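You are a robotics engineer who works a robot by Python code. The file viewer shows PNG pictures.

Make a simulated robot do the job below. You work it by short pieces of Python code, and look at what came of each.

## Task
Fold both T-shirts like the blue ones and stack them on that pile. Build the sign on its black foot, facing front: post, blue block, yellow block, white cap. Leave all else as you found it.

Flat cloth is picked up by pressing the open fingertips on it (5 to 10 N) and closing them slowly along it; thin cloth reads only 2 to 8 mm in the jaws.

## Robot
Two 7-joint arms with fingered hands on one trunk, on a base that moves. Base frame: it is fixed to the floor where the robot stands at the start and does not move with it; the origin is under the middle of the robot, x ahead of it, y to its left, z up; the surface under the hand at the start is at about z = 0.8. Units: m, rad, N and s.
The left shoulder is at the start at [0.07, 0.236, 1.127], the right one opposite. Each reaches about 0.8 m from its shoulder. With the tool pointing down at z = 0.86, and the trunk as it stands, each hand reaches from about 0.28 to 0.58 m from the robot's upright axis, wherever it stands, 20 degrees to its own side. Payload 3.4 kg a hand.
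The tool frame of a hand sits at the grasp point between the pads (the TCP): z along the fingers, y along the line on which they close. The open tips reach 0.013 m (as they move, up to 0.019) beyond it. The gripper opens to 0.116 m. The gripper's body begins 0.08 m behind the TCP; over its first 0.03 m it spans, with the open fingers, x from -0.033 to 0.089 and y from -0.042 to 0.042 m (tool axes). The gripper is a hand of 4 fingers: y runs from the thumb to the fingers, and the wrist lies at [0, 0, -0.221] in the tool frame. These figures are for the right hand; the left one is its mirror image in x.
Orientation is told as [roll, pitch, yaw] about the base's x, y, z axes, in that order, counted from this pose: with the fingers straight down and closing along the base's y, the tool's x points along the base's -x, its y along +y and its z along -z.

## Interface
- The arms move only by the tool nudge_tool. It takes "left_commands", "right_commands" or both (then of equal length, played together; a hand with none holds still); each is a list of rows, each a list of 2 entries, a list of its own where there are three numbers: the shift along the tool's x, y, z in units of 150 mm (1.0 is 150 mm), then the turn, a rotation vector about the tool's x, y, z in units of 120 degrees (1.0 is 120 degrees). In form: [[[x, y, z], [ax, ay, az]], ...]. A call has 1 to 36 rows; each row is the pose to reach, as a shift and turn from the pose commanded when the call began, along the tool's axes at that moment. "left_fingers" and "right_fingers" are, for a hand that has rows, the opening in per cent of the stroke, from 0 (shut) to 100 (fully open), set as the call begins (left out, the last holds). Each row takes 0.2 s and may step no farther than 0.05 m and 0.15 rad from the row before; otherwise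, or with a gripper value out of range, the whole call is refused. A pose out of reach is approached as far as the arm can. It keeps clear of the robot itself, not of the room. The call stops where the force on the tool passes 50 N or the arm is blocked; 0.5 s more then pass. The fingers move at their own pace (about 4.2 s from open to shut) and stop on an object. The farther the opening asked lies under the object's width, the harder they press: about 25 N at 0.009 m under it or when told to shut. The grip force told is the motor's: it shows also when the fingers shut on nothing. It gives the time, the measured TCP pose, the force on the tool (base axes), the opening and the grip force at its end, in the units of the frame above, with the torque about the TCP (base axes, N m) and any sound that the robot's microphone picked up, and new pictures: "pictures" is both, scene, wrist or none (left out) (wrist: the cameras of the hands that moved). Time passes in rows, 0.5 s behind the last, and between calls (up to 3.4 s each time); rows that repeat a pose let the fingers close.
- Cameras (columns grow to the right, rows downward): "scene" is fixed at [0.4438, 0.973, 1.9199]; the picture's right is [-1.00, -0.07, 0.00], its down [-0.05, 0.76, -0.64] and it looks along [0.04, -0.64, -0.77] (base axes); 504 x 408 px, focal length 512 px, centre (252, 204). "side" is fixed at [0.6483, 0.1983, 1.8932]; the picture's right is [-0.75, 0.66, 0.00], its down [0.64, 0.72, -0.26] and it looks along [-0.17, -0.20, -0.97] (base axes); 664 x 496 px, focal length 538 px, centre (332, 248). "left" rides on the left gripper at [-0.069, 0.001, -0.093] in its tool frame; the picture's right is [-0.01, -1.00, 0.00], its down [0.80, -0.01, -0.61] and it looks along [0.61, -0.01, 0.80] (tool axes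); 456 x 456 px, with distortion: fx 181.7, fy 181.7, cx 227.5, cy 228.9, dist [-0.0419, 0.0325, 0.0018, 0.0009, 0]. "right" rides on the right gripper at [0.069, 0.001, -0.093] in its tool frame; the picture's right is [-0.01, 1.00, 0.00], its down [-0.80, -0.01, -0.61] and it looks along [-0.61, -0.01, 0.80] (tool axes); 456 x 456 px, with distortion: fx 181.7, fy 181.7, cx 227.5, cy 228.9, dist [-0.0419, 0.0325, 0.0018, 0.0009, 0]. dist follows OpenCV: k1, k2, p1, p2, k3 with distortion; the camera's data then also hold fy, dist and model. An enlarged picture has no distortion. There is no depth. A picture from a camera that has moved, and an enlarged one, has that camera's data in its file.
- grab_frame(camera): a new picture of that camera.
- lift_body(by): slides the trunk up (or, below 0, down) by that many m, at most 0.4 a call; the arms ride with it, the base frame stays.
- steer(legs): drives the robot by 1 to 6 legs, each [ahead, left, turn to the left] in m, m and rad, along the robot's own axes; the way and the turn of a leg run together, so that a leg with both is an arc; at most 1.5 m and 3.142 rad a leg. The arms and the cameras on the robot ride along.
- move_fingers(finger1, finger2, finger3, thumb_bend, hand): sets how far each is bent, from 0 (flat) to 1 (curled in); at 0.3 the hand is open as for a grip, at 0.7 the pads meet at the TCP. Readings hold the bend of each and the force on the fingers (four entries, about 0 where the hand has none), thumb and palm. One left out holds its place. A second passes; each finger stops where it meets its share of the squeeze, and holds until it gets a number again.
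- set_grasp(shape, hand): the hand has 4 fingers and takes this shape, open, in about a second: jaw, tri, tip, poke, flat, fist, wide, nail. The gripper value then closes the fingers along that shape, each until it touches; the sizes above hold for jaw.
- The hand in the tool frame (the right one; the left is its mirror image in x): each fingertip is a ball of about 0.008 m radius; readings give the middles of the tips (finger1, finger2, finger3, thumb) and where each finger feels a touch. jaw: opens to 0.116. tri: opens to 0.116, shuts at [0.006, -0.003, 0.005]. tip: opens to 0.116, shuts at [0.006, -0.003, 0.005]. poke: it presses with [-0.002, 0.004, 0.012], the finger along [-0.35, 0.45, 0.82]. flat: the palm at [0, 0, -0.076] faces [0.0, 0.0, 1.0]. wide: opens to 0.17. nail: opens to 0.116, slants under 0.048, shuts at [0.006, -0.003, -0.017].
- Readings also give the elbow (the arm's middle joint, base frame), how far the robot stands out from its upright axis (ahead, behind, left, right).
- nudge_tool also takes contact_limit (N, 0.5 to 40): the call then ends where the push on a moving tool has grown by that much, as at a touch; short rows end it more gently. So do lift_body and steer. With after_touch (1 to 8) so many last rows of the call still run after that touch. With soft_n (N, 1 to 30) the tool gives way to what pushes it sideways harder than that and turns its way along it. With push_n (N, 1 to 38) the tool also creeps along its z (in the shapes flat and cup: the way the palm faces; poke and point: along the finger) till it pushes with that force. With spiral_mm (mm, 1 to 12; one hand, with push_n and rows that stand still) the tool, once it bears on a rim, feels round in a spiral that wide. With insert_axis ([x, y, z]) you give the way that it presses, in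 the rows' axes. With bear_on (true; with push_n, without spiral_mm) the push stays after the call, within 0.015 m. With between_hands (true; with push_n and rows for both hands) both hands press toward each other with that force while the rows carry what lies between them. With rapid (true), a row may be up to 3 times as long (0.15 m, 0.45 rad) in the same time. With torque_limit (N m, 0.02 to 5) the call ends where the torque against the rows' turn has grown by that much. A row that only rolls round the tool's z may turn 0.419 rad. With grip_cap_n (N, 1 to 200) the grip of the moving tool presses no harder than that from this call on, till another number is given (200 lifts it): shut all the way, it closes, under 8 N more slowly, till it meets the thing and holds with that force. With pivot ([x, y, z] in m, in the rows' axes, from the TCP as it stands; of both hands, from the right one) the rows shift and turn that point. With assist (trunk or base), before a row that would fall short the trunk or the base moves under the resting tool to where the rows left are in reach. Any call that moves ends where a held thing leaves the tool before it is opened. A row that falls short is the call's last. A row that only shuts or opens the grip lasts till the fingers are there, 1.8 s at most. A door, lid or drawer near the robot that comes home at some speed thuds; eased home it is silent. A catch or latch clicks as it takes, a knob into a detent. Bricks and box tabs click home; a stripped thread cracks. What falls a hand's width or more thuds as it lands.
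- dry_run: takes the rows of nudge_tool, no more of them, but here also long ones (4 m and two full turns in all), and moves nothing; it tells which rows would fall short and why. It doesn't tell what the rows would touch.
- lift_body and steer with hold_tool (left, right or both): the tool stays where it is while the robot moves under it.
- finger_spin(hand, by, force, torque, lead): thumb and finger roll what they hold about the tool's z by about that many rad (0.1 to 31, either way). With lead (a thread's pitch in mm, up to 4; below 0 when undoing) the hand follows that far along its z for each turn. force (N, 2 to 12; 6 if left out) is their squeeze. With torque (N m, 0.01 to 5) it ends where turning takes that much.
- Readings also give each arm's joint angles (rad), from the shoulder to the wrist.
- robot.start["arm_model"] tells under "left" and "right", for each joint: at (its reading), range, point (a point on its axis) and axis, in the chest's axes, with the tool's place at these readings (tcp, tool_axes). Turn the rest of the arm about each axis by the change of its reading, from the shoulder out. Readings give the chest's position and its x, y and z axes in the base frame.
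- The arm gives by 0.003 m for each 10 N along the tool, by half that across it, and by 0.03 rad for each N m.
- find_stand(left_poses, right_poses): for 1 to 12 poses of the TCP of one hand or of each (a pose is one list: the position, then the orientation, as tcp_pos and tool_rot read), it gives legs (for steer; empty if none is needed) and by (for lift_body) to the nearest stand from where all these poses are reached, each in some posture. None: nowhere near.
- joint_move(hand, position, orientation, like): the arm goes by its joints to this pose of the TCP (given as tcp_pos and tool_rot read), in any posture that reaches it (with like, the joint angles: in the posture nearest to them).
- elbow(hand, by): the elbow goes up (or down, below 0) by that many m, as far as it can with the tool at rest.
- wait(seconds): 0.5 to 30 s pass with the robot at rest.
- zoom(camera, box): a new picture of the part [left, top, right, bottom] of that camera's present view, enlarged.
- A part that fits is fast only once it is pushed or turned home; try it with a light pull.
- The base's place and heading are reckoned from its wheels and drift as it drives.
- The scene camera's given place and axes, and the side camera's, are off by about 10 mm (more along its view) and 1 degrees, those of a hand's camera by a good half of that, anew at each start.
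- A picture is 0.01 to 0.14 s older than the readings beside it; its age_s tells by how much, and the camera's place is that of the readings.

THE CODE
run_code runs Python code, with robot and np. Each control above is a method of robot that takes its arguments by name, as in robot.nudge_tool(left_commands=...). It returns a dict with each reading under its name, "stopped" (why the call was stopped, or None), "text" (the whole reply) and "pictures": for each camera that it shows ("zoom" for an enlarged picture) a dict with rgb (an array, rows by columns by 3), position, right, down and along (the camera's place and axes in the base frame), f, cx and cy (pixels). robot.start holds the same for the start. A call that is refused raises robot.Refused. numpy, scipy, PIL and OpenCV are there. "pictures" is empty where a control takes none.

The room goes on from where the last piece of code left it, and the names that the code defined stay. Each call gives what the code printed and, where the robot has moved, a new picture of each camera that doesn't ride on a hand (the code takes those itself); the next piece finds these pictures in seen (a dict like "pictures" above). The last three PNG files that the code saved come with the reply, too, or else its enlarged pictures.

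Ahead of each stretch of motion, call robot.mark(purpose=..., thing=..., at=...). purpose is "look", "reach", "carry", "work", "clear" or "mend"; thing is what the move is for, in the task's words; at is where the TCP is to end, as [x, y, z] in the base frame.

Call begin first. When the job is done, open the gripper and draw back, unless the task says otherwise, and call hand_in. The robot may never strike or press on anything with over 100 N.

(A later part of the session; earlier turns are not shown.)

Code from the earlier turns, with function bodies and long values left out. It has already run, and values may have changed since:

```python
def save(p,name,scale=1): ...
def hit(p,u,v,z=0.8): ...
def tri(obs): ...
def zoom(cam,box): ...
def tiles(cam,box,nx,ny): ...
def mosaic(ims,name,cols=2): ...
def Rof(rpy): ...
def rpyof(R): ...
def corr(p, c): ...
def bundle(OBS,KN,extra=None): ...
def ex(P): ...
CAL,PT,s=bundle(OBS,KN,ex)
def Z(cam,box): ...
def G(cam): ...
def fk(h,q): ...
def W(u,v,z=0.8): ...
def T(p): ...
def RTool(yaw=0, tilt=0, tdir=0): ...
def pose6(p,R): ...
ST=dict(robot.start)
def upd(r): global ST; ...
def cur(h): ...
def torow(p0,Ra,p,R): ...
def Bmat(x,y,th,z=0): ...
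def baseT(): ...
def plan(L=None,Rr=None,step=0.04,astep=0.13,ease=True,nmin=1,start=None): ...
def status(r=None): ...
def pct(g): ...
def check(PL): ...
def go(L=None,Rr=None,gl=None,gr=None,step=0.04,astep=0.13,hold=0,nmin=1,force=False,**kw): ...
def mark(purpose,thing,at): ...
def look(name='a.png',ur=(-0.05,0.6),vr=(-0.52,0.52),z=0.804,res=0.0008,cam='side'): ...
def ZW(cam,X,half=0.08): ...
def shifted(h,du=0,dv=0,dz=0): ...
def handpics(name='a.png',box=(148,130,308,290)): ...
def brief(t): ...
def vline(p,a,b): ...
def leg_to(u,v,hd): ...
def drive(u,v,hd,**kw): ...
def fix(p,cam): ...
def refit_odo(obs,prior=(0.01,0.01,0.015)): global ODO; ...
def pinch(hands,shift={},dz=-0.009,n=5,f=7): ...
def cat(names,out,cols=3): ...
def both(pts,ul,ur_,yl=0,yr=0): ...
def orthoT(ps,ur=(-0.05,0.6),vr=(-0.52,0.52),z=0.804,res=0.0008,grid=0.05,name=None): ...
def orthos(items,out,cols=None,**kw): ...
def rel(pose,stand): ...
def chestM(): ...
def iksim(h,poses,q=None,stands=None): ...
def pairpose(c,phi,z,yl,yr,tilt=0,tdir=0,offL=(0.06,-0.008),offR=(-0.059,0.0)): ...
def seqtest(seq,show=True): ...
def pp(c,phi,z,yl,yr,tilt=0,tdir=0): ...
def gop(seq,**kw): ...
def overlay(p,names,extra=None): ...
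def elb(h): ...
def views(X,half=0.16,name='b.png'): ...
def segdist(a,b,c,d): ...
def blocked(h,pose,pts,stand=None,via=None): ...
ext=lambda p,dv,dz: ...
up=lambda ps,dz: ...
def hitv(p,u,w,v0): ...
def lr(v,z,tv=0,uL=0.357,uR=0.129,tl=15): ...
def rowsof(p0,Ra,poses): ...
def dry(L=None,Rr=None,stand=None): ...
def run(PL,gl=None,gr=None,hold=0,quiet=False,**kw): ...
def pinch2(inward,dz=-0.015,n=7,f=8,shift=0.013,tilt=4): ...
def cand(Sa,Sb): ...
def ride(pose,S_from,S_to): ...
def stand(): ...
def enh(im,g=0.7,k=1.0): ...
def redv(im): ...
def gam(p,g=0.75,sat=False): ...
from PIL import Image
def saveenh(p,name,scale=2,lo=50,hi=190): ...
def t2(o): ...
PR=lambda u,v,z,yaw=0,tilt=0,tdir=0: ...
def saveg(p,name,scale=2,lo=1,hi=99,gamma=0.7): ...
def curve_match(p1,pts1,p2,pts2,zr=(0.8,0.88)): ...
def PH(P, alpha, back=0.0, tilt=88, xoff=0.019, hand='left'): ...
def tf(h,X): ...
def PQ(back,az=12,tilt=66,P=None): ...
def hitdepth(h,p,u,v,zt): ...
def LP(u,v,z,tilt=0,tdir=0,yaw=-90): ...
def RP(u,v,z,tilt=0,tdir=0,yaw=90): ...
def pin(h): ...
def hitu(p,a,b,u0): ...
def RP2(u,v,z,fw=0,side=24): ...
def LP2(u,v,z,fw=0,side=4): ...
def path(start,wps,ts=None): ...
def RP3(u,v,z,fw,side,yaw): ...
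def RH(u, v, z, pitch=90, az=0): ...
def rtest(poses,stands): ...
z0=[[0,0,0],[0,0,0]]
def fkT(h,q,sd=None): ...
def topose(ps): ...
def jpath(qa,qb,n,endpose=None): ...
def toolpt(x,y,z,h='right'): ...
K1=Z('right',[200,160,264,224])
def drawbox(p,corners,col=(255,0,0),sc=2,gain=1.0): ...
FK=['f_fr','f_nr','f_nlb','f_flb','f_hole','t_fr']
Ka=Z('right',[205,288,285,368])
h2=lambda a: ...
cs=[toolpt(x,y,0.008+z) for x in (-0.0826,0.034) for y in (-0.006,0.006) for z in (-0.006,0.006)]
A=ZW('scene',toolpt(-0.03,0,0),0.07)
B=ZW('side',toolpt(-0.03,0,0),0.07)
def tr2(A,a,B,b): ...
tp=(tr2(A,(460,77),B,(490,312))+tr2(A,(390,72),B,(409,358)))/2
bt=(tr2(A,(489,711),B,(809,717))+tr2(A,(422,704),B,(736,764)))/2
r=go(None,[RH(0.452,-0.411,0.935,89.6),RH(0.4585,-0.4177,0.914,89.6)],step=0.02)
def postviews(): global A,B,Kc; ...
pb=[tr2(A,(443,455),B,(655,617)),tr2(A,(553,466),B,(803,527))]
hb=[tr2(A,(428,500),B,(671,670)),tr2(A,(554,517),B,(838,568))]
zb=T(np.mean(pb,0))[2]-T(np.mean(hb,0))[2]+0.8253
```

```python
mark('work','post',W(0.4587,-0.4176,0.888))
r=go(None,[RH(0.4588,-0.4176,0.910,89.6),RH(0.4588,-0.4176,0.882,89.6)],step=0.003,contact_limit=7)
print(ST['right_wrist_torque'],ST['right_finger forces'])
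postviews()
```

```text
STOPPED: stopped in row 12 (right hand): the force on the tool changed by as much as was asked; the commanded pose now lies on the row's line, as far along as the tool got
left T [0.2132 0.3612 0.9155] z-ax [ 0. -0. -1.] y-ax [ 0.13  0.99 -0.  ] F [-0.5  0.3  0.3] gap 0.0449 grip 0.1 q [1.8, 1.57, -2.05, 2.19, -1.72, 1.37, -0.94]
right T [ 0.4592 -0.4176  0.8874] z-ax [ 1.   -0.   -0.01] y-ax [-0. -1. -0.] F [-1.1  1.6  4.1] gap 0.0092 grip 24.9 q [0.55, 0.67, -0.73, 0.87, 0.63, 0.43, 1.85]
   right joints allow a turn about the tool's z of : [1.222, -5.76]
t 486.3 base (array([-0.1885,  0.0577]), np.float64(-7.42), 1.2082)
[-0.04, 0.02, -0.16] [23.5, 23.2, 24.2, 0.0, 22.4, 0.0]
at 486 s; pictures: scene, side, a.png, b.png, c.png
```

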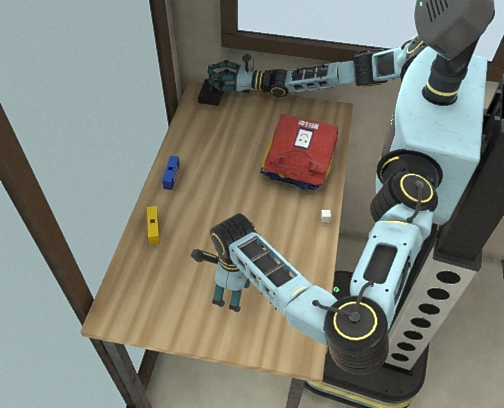

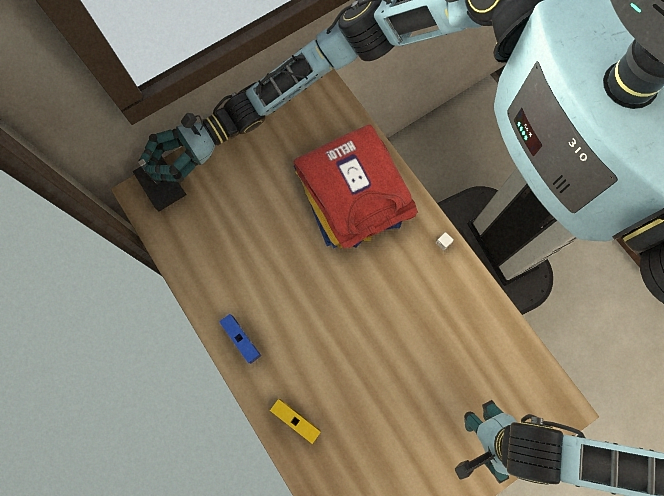

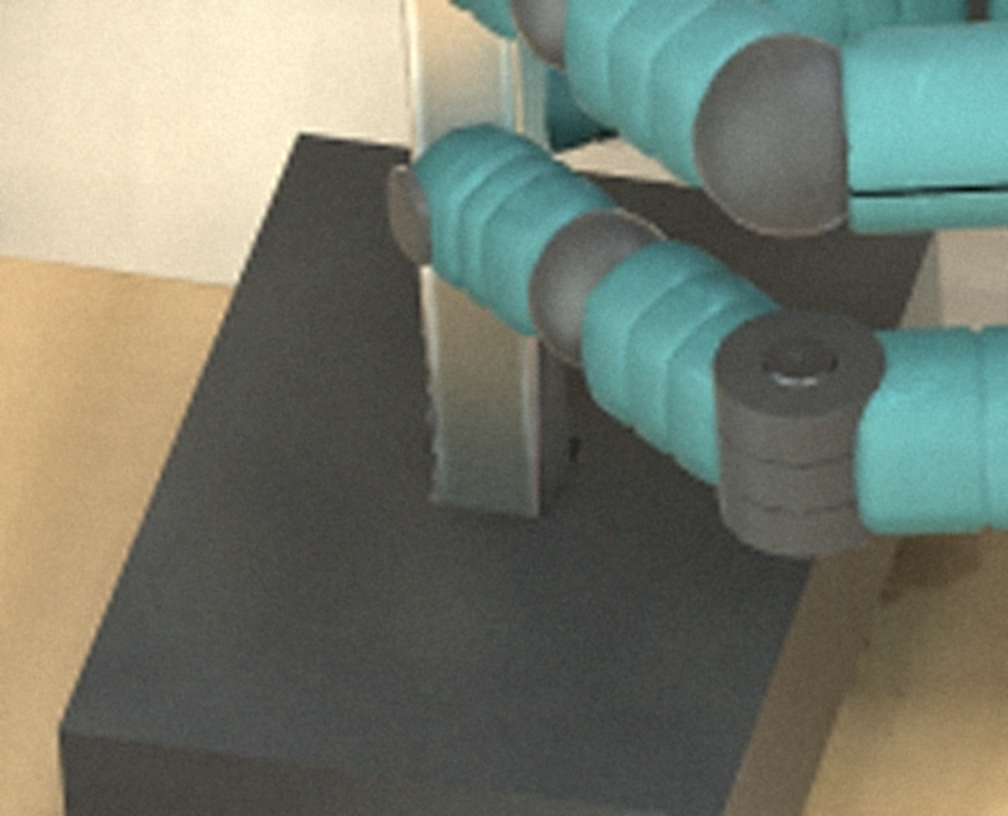

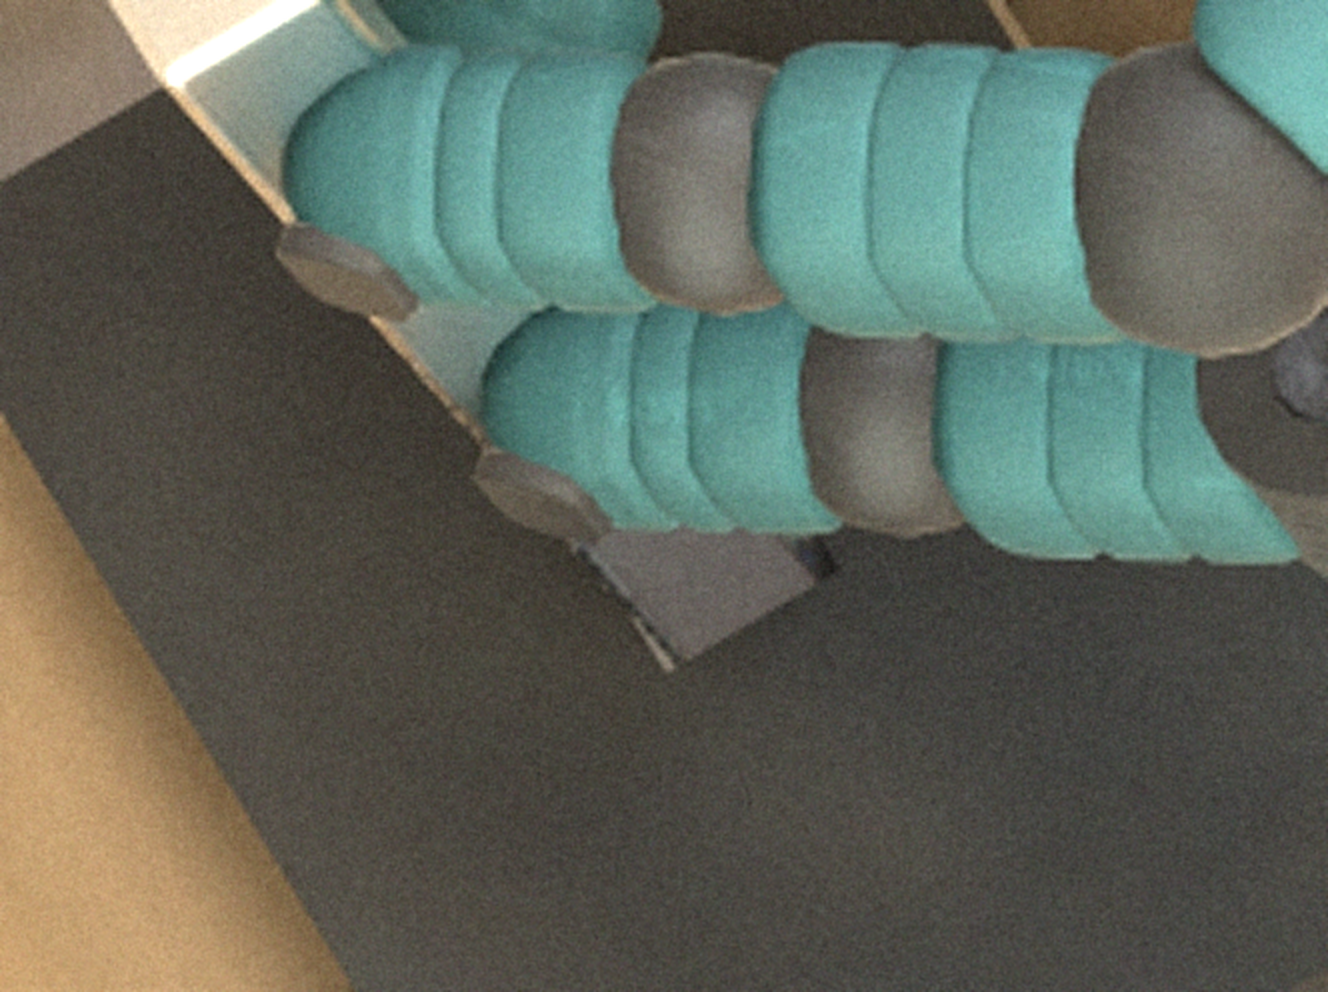

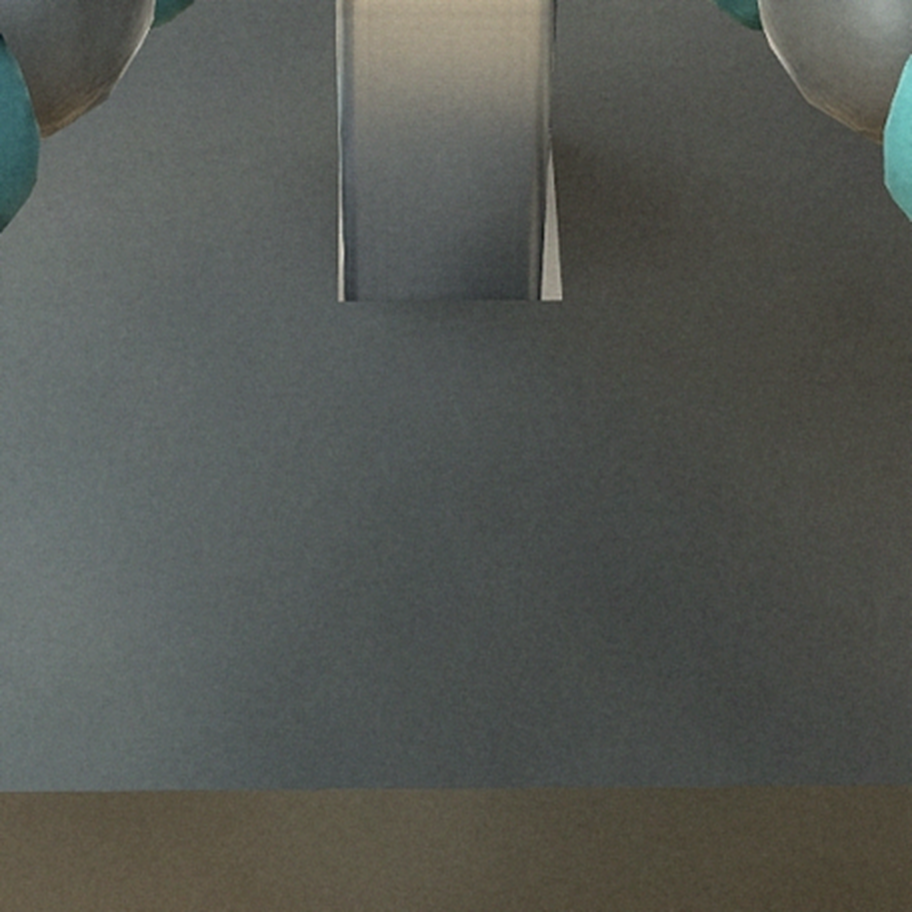

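```python
z_before=T(cur('right')[0])[2]
r=go(None,[shifted('right',0,0,-0.009)],step=0.001,contact_limit=26)
print(r['text'][:1500])
print('sank',z_before-T(cur('right')[0])[2],ST['right_fingertips'])
Kd=Z('right',[200,268,264,332]); save(Kd,'K.png',2)
```

```text
left T [0.2115 0.3625 0.9159] z-ax [ 0.01 -0.   -1.  ] y-ax [ 0.13  0.99 -0.  ] F [-0.5  0.3  0.2] gap 0.0449 grip 0.0 q [1.8, 1.56, -2.05, 2.18, -1.71, 1.36, -0.94]
right T [ 0.4588 -0.417   0.8868] z-ax [ 1. -0.  0.] y-ax [-0. -1.  0.] F [-1.7  0.3 18.2] gap 0.0092 grip 24.8 q [0.57, 0.65, -0.74, 0.82, 0.62, 0.46, 1.87]
   right joints allow a turn about the tool's z of : [1.222, -5.585]
t 488.7 base (array([-0.1885,  0.0577]), np.float64(-7.42), 1.2085)
time_s: 488.7
left_tcp_pos: [0.5092, 0.4085, 0.9159]
left_tool_rot: [-0.003, -0.007, -0.307]
left_wrist_force: [-0.4, 0.4, 0.2]
left_wrist_torque: [-0.05, -0.07, 0.01]
left_finger_gap: 0.0449
left_grip_force: 0.0
left_shape: jaw
left_bend: [0.54, 0.54, 0.54, 0.55]
left_finger forces: [0.0, 0.0, 0.1, 0.0, 0.1, 0.0]
left_fingertips: [[-0.0185, 0.0312, 0.0051], [0.0188, 0.0313, 0.0044], [0.0191, -0.0308, 0.0053], [-0.0172, -0.0303, 0.005]]
left_joint angles: [1.805, 1.564, -2.049, 2.185, -1.714, 1.365, -0.939]
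left_elbow: [0.311, 0.63, 1.202]
right_tcp_pos: [0.6141, -0.4025, 0.8868]
right_tool_rot: [2.73, 1.566, -0.592]
right_wrist_force: [-1.6, 0.5, 18.2]
right_wrist_torque: [-0.09, 0.02, -0.15]
right_finger_gap: 0.0092
right_grip_force: 24.8
right_shape: jaw
right_bend: [0.69, 0.68, 0.69, 0.67]
right_finger forces: [23.4, 24.3, 23.9, 0.0, 22.4, 0.1]
right_fingertips: [[0.0192, 0.0109, 0.004], [-0.0189, 0.0103, 0.0037], [-0.0189, -0.0096, 0.0037], [0.0192, -0.011, 0.0045]]
right_touch: [[0.0187, 0.0052, 0.0035], [-0.0192, 0.0056, 0.0042], [-0.0189, -0.0056, 0.0038], [0.0195, -0.0059, 0.0041]]
right_joint angles: [0.571, 0.649, -0.745, 0.822, 0.623, 0.456, 1.869]
right_elbow: [0.149, -0.257, 1.027]
right joints allow a turn about the tool's z of: [1.222, -5.585]
trunk travel left (down, up): [-0.715, 0.225]
robot x, y, heading: [0.0614, 0.1795, -0.308]
stands out: [0.72, 0.26, 0.58, 0.47]
chest position: [0.0621, 0.1764, 1.2085]
chest axes: [[0.9539, -0.3, 0.001], [0.3, 0.9539, 
sank 0.0005999999999999339 [[0.0192, 0.0109, 0.004], [-0.0189, 0.0103, 0.0037], [-0.0189, -0.0096, 0.0037], [0.0192, -0.011, 0.0045]]
at 489 s; pictures: scene, side, K.png
```

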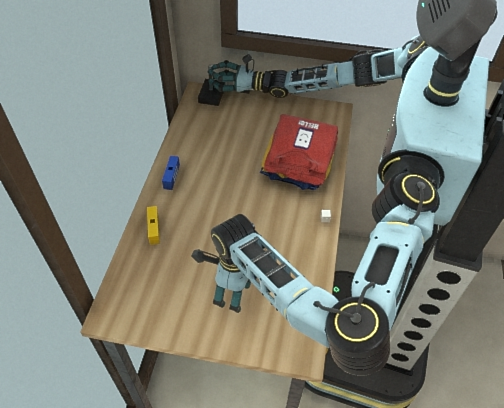

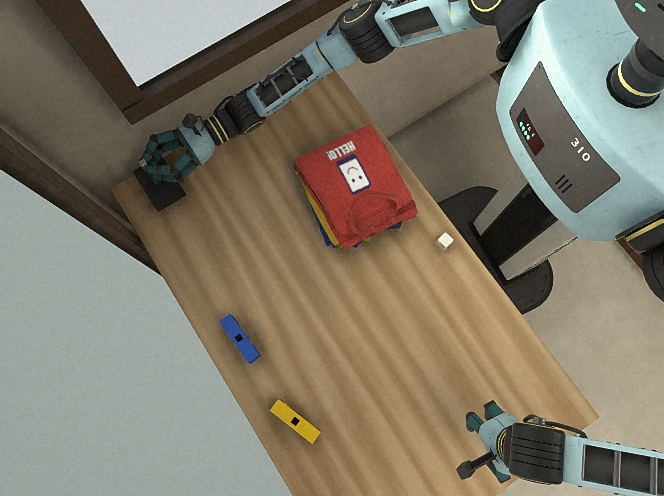

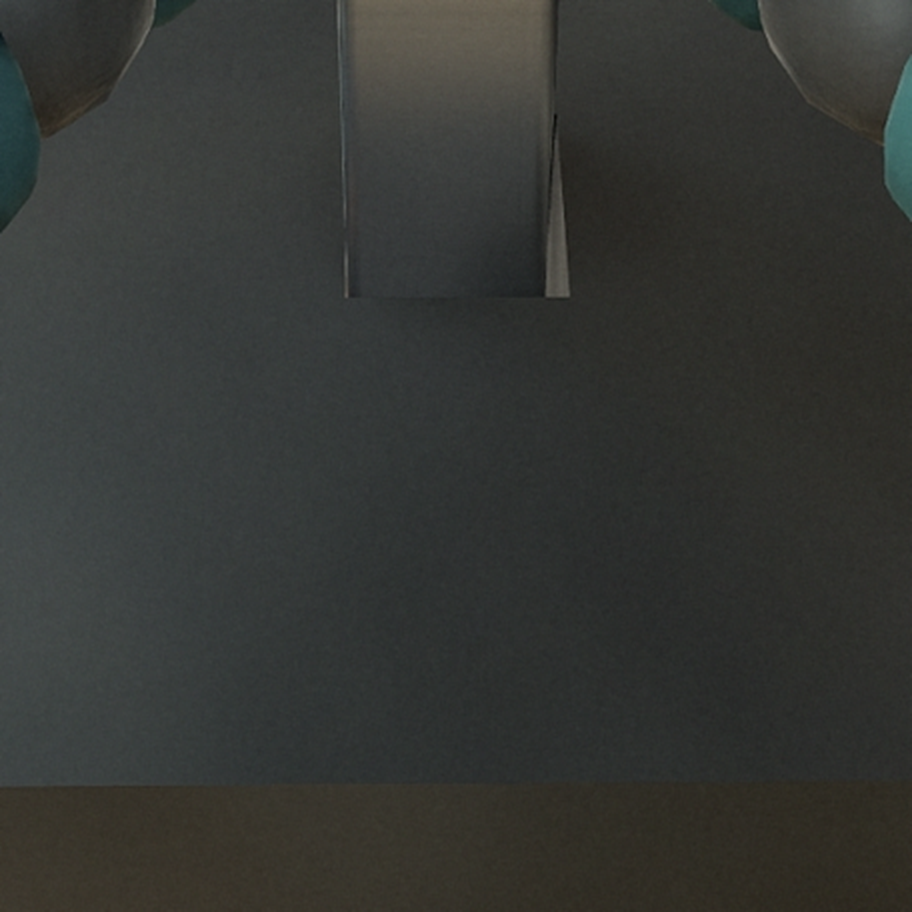

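```python
r=go(None,[shifted('right',0,0,-0.013)],step=0.002,contact_limit=17)
print([l for l in r['text'].split('\n') if 'sound' in l.lower() or 'click' in l.lower()])
print('sank',z_before-T(cur('right')[0])[2],ST['right_fingertips'],ST['right_wrist_torque'])
Ke=Z('right',[200,268,264,332]); save(Ke,'K.png',2)
```

```text
STOPPED: stopped in row 8 (right hand): the force on the tool changed by as much as was asked; the commanded pose now lies on the row's line, as far along as the tool got
left T [0.2125 0.3623 0.9159] z-ax [ 0. -0. -1.] y-ax [ 0.13  0.99 -0.  ] F [-0.4  0.1 -0.5] gap 0.0449 grip 0.1 q [1.8, 1.56, -2.05, 2.18, -1.71, 1.37, -0.94]
right T [ 0.4621 -0.4178  0.8853] z-ax [1.   0.   0.03] y-ax [ 0. -1. -0.] F [-1.8  3.  11. ] gap 0.0097 grip 25.5 q [0.6, 0.62, -0.76, 0.76, 0.61, 0.51, 1.89]
   right joints allow a turn about the tool's z of : [1.222, -5.585]
t 490.9 base (array([-0.1885,  0.0578]), np.float64(-7.42), 1.208)
[]
sank 0.0020999999999999908 [[0.0192, 0.0109, 0.004], [-0.0189, 0.0103, 0.0037], [-0.0199, -0.0107, 0.0048], [0.0184, -0.0102, 0.0038]] [0.01, 0.02, -0.23]
at 491 s; pictures: scene, side, K.png
```

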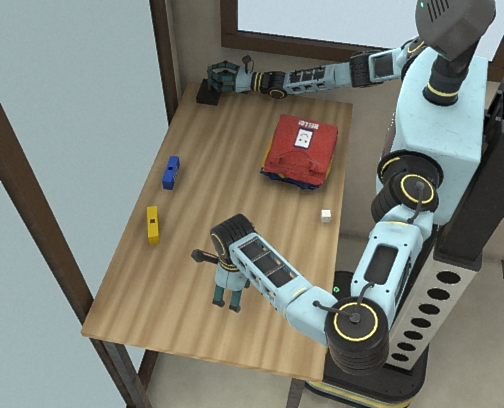

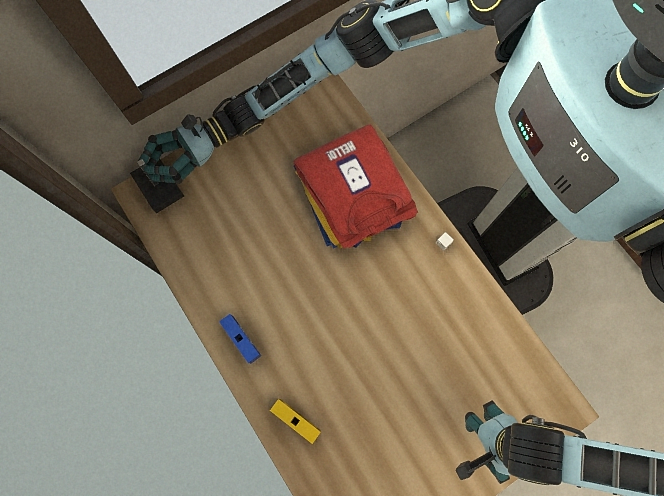

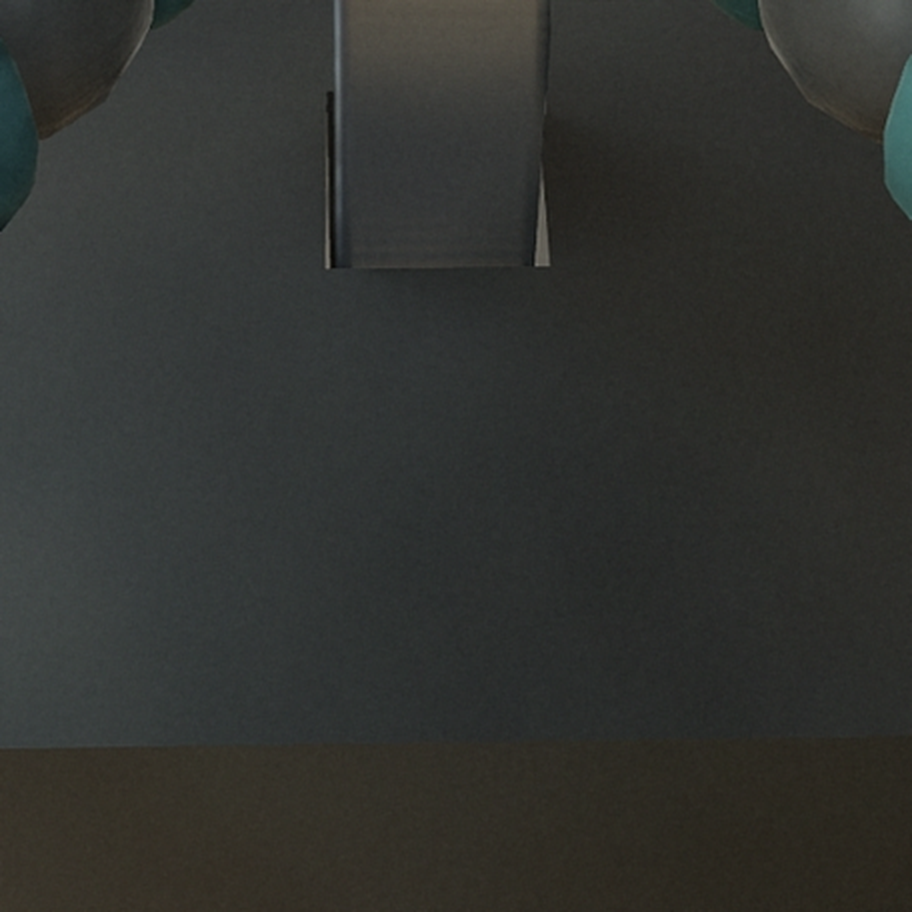

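```python
X=PT['f_hole']+np.array([0,0,0.04])
A=ZW('scene',X,0.075); B=ZW('side',X,0.075); K1b=Z('right',[200,160,264,224])
Image.fromarray(drawbox(A,[PT[k] for k in FK],gain=1.8)).save('a.png'); Image.fromarray(drawbox(B,[PT[k] for k in FK],gain=1.8)).save('b.png')
mosaic([K1['rgb'],K1b['rgb']],'c.png',2)
```

```text
at 492 s; pictures: a.png, b.png, c.png
```

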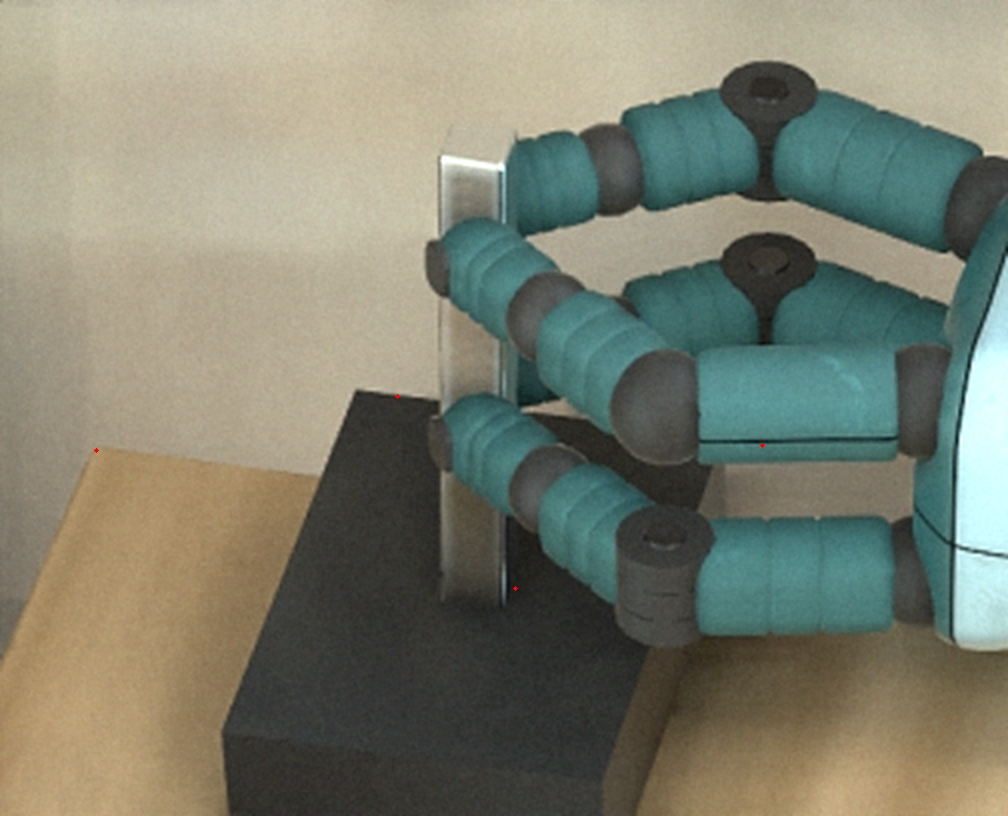

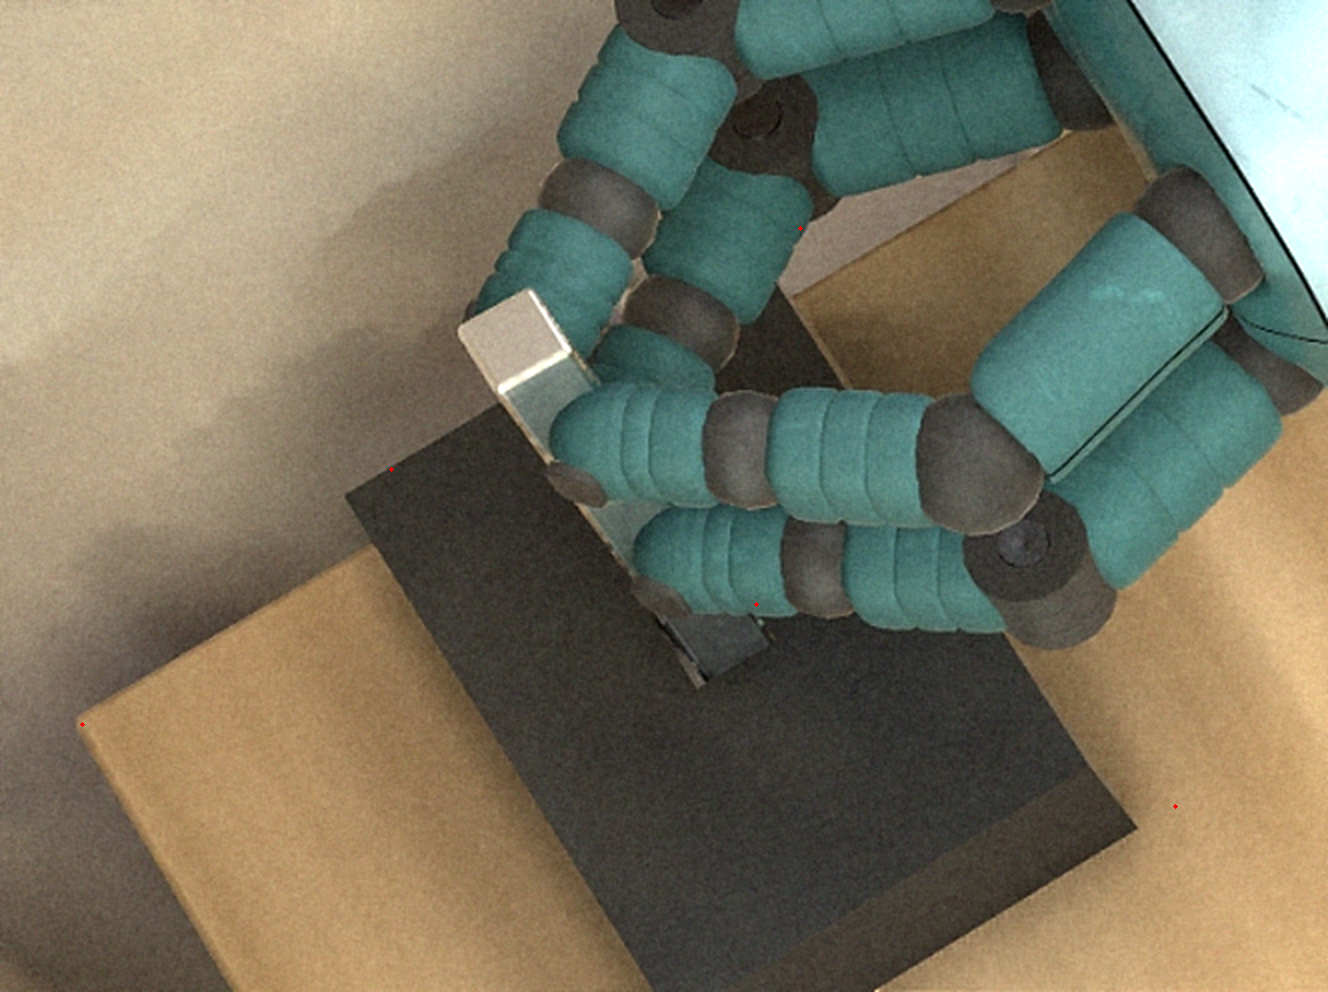

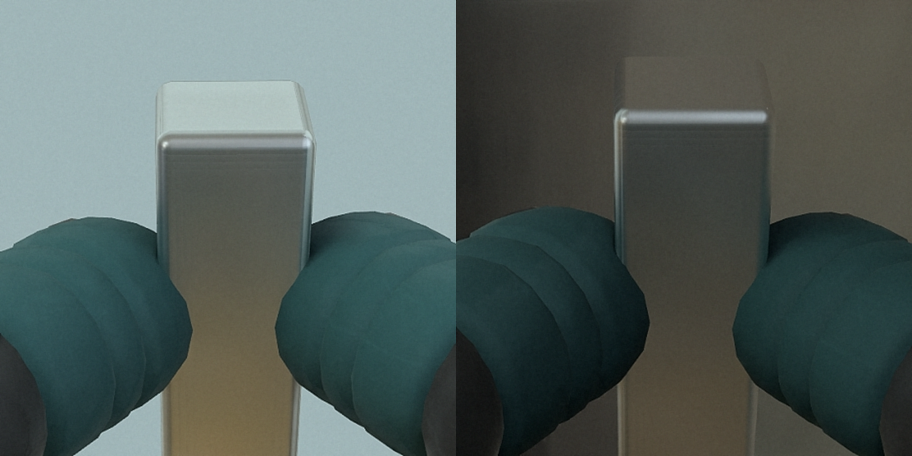

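```python
SB=(-0.09,0.08,15,1.208)
hover=PR(0.492,-0.036,0.99,-87)
PE=rel(hover,SB); print(np.round(T(PE[0]),3))
way=[RH(0.43,-0.418,0.893),RH(0.415,-0.405,0.93,85),RH(0.40,-0.375,0.98,70)]
o=iksim('right',way)
for x in o: print('  ',np.round(x[0],2),'elb',np.round(x[1],3))
qs=o[-1][0]
for seed in ([0.9,0.9,-1.1,1.3,1.1,-1.2,1.0],[0.6,0.7,-0.7,1.3,0.7,-1.4,1.0],[1.2,1.2,-1.5,1.3,1.5,-1.4,0.8],[0.9,0.9,-1.1,1.3,-2.0,1.2,-2.0]):
    x=iksim('right',[PE],q=seed)[0]; print(np.round(x[0],2),np.round(x[1],3),x[2],x[3])
PLs=plan(None,way+[PE],step=0.04,astep=0.125)
o=iksim('right',PLs['right'])
for ps,x in zip(PLs['right'],o): print('  ',np.round(T(ps[0]),3),np.round(x[0],2),'elb',np.round(x[1],3),'%.4f'%x[2])
print(check(PLs))
```

```text
[ 0.305 -0.271  0.99 ]
   [ 0.41  0.74 -0.63  1.04  0.69  0.39  1.77] elb [-0.064 -0.373  1.022]
   [ 0.23  0.79 -0.37  1.38  0.79  0.08  1.61] elb [-0.102 -0.383  1.019]
   [ 0.16  0.68 -0.07  1.74  0.65 -0.6   1.63] elb [-0.108 -0.367  1.002]
[ 1.22  0.78 -1.07  1.5   1.31 -1.8   0.84] [ 0.031 -0.389  1.15 ] 7.695613245496731e-05 0.2087015147925304
[ 0.98  0.63 -0.67  1.5   1.01 -2.    0.74] [ 0.036 -0.36   1.098] 5.2533702122750626e-05 0.004815909803142837
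[ 1.46  0.84 -1.4   1.5   1.49 -1.65  0.86] [ 0.029 -0.398  1.19 ] 0.00021065893172228392 0.35894432262485765
[ 1.24  0.79 -1.09  1.5  -1.82  1.79 -2.3 ] [ 0.03  -0.39   1.153] 3.766281463114306e-06 0.2185843060809285
   [ 0.441 -0.419  0.888] [ 0.48  0.7  -0.69  0.94  0.66  0.44  1.82] elb [-0.047 -0.365  1.023] 0.0001
   [ 0.419 -0.41   0.916] [ 0.29  0.79 -0.47  1.28  0.76  0.19  1.67] elb [-0.091 -0.383  1.022] 0.0000
   [ 0.41  -0.396  0.949] [ 0.16  0.74 -0.21  1.53  0.77 -0.15  1.56] elb [-0.112 -0.376  1.01 ] 0.0000
   [ 0.403 -0.381  0.975] [ 0.15  0.69 -0.08  1.69  0.67 -0.47  1.61] elb [-0.112 -0.368  1.002] 0.0000
   [ 0.397 -0.37   0.981] [ 0.17  0.74 -0.1   1.75  0.7  -0.63  1.62] elb [-0.109 -0.378  1.013] 0.0001
   [ 0.39  -0.359  0.982] [ 0.21  0.82 -0.15  1.77  0.8  -0.7   1.56] elb [-0.107 -0.394  1.029] 0.0001
   [ 0.383 -0.349  0.984] [ 0.26  0.88 -0.2   1.79  0.89 -0.79  1.49] elb [-0.102 -0.404  1.043] 0.0001
   [ 0.376 -0.339  0.985] [ 0.32  0.92 -0.25  1.8   0.96 -0.89  1.42] elb [-0.095 -0.411  1.055] 0.0001
   [ 0.369 -0.329  0.986] [ 0.4   0.94 -0.3   1.79  1.02 -1.    1.35] elb [-0.086 -0.415  1.064] 0.0001
   [ 0.362 -0.32   0.987] [ 0.48  0.94 -0.35  1.78  1.07 -1.11  1.28] elb [-0.075 -0.416  1.071] 0.0001
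   [ 0.355 -0.311  0.988] [ 0.56  0.93 -0.4   1.76  1.1  -1.23  1.21] elb [-0.062 -0.415  1.077] 0.0001
   [ 0.348 -0.303  0.989] [ 0.65  0.91 -0.46  1.74  1.12 -1.34  1.15] elb [-0.049 -0.412  1.082] 0.0001
   [ 0.341 -0.296  0.989] [ 0.73  0.88 -0.51  1.71  1.13 -1.45  1.09] elb [-0.034 -0.408  1.087] 0.0001
   [ 0.334 -0.289  0.989] [ 0.8   0.85 -0.57  1.67  1.14 -1.56  1.04] elb [-0.02  -0.403  1.093] 0.0001
   [ 0.327 -0.283  0.99 ] [ 0.87  0.81 -0.62  1.64  1.14 -1.66  0.98] elb [-0.006 -0.396  1.098] 0.0001
   [ 0.32  -0.278  0.99 ] [ 0.94  0.77 -0.68  1.59  1.13 -1.75  0.92] elb [ 0.008 -0.389  1.103] 0.0001
   [ 0.313 -0.275  0.99 ] [ 0.99  0.74 -0.73  1.55  1.13 -1.84  0.86] elb [ 0.02  -0.381  1.109] 0.0001
   [ 0.308 -0.272  0.99 ] [ 1.03  0.7  -0.77  1.52  1.12 -1.9   0.81] elb [ 0.03  -0.375  1.113] 0.0000
   [ 0.305 -0.271  0.99 ] [ 1.05  0.69 -0.8   1.5   1.12 -1.93  0.78] elb [ 0.034 -0.372  1.115] 0.0002
every row is in reach
at 492 s; pictures: scene, side
```

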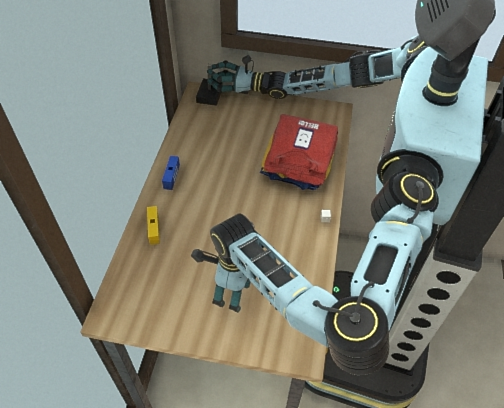

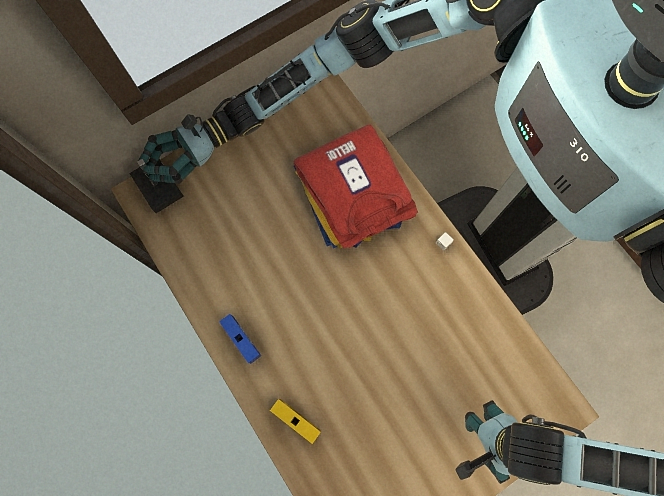

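```python
mark('clear','post',W(0.43,-0.418,0.893))
r=upd(robot.nudge_tool(right_commands=[z0],right_fingers=pct(0.04))); status(r)
PE=PR(0.335,-0.225,0.97,-109.4)
way=[RH(0.434,-0.417,0.890),RH(0.428,-0.39,0.935,82),RH(0.425,-0.33,0.972,60)]
PLs=plan(None,way+[PE],step=0.04,astep=0.125)
o=iksim('right',PLs['right'])
for ps,x in zip(PLs['right'],o): print('  ',np.round(T(ps[0]),3),np.round(x[0],2),'elb',np.round(x[1],3),'%.4f'%x[2])
print(check(PLs))
K=Z('right',[148,150,308,310]); save(K,'K.png',2)
```

```text
left T [0.2131 0.3611 0.9159] z-ax [ 0. -0. -1.] y-ax [ 0.13  0.99 -0.  ] F [-0.3  0.7 -0.1] gap 0.0449 grip 0.0 q [1.8, 1.57, -2.05, 2.19, -1.72, 1.37, -0.94]
right T [ 0.4633 -0.4197  0.8858] z-ax [1.   0.   0.03] y-ax [ 0. -1.  0.] F [-1.4  2.2  0.7] gap 0.0401 grip 0.1 q [0.59, 0.63, -0.76, 0.77, 0.61, 0.51, 1.88]
   right joints allow a turn about the tool's z of : [1.222, -5.585]
t 494.0 base (array([-0.1885,  0.0577]), np.float64(-7.42), 1.2083)
   [ 0.443 -0.419  0.887] [ 0.48  0.69 -0.69  0.94  0.66  0.44  1.82] elb [-0.046 -0.366  1.022] 0.0001
   [ 0.43  -0.404  0.912] [ 0.32  0.76 -0.48  1.26  0.75  0.16  1.65] elb [-0.081 -0.379  1.019] 0.0000
   [ 0.427 -0.384  0.94 ] [ 0.22  0.67 -0.23  1.47  0.73 -0.17  1.54] elb [-0.094 -0.365  1.002] 0.0000
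   [ 0.426 -0.364  0.956] [ 0.22  0.59 -0.13  1.61  0.61 -0.47  1.58] elb [-0.089 -0.348  0.99 ] 0.0000
   [ 0.426 -0.345  0.968] [ 0.27  0.56 -0.13  1.68  0.53 -0.71  1.64] elb [-0.075 -0.343  0.991] 0.0000
   [ 0.425 -0.329  0.972] [ 0.35  0.55 -0.17  1.7   0.51 -0.9   1.68] elb [-0.059 -0.342  0.996] 0.0002
   [ 0.423 -0.317  0.972] [ 0.4   0.59 -0.22  1.7   0.59 -0.98  1.61] elb [-0.05  -0.351  1.006] 0.0001
   [ 0.42  -0.304  0.972] [ 0.46  0.61 -0.26  1.68  0.66 -1.06  1.53] elb [-0.041 -0.356  1.015] 0.0001
   [ 0.416 -0.293  0.972] [ 0.52  0.62 -0.31  1.67  0.72 -1.14  1.46] elb [-0.031 -0.359  1.024] 0.0001
   [ 0.411 -0.281  0.972] [ 0.58  0.63 -0.36  1.65  0.77 -1.23  1.39] elb [-0.02  -0.36   1.033] 0.0001
   [ 0.406 -0.271  0.972] [ 0.64  0.62 -0.4   1.62  0.81 -1.31  1.32] elb [-0.009 -0.36   1.041] 0.0001
   [ 0.4   -0.261  0.972] [ 0.7   0.61 -0.45  1.59  0.84 -1.4   1.25] elb [ 0.002 -0.358  1.049] 0.0001
   [ 0.393 -0.252  0.972] [ 0.76  0.6  -0.49  1.56  0.87 -1.48  1.18] elb [ 0.013 -0.355  1.057] 0.0001
   [ 0.386 -0.244  0.972] [ 0.82  0.58 -0.54  1.53  0.89 -1.56  1.12] elb [ 0.024 -0.351  1.065] 0.0001
   [ 0.377 -0.237  0.971] [ 0.87  0.56 -0.58  1.49  0.91 -1.64  1.05] elb [ 0.034 -0.347  1.072] 0.0001
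   [ 0.368 -0.232  0.971] [ 0.92  0.54 -0.62  1.46  0.93 -1.72  0.99] elb [ 0.043 -0.342  1.079] 0.0000
   [ 0.359 -0.228  0.971] [ 0.96  0.52 -0.67  1.42  0.94 -1.79  0.93] elb [ 0.051 -0.338  1.086] 0.0000
   [ 0.348 -0.226  0.97 ] [ 1.    0.5  -0.71  1.4   0.95 -1.86  0.86] elb [ 0.058 -0.333  1.092] 0.0000
   [ 0.34  -0.225  0.97 ] [ 1.02  0.49 -0.74  1.38  0.96 -1.91  0.81] elb [ 0.062 -0.33   1.096] 0.0000
   [ 0.335 -0.225  0.97 ] [ 1.03  0.48 -0.76  1.37  0.96 -1.94  0.78] elb [ 0.064 -0.328  1.098] 0.0002
every row is in reach
at 494 s; pictures: scene, side, K.png
```

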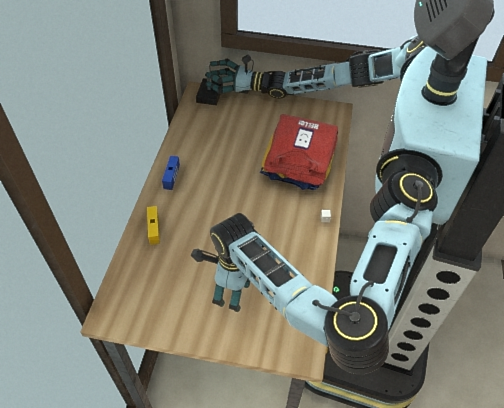

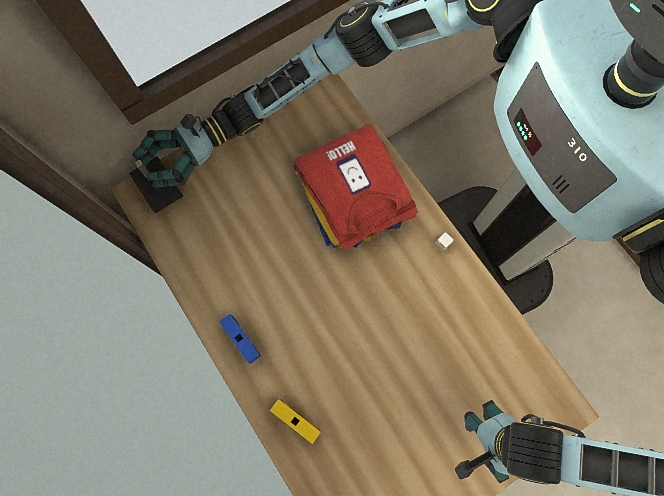

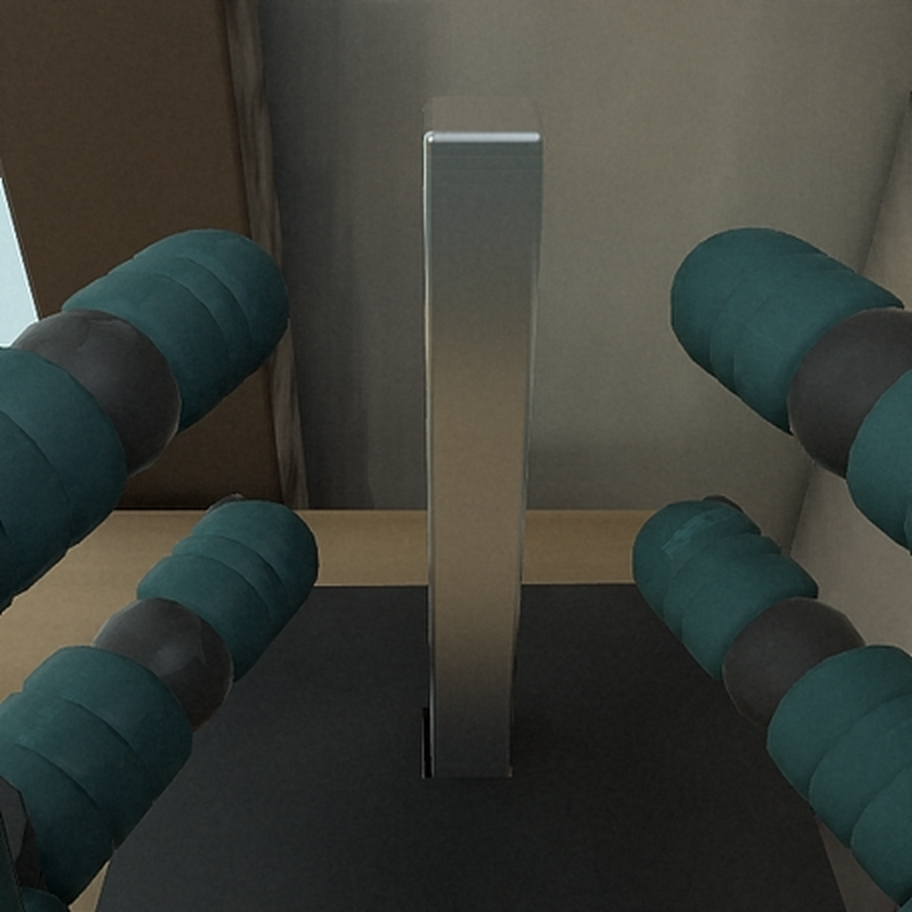

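```python
mark('reach','blue block',W(0.495,-0.036,0.831))
r=run(PLs,gr=0.05); print(elb('right'))
X=W(0.474,-0.418,0.865)
A=ZW('scene',X,0.075); B=ZW('side',X,0.075)
Image.fromarray(drawbox(A,[PT[k] for k in FK],gain=1.5)).save('a.png'); Image.fromarray(drawbox(B,[PT[k] for k in FK],gain=1.5)).save('b.png')
```

```text
left T [0.2132 0.3616 0.9156] z-ax [ 0. -0. -1.] y-ax [ 0.13  0.99 -0.  ] F [-0.5  0.   0.4] gap 0.0449 grip 0.0 q [1.8, 1.57, -2.05, 2.19, -1.72, 1.37, -0.94]
right T [ 0.3349 -0.2237  0.967 ] z-ax [-0.01  0.   -1.  ] y-ax [ 0.94 -0.33 -0.01] F [ 0.4 -1.   0.2] gap 0.0496 grip 0.0 q [1.08, 0.53, -0.86, 1.37, 1.06, -1.89, 0.82]
   right joints allow a turn about the tool's z of : [2.269, -3.84]
t 498.7 base (array([-0.1885,  0.0577]), np.float64(-7.42), 1.2089)
[ 0.06324796 -0.33742689  1.11      ]
at 499 s; pictures: scene, side, a.png, b.png
```

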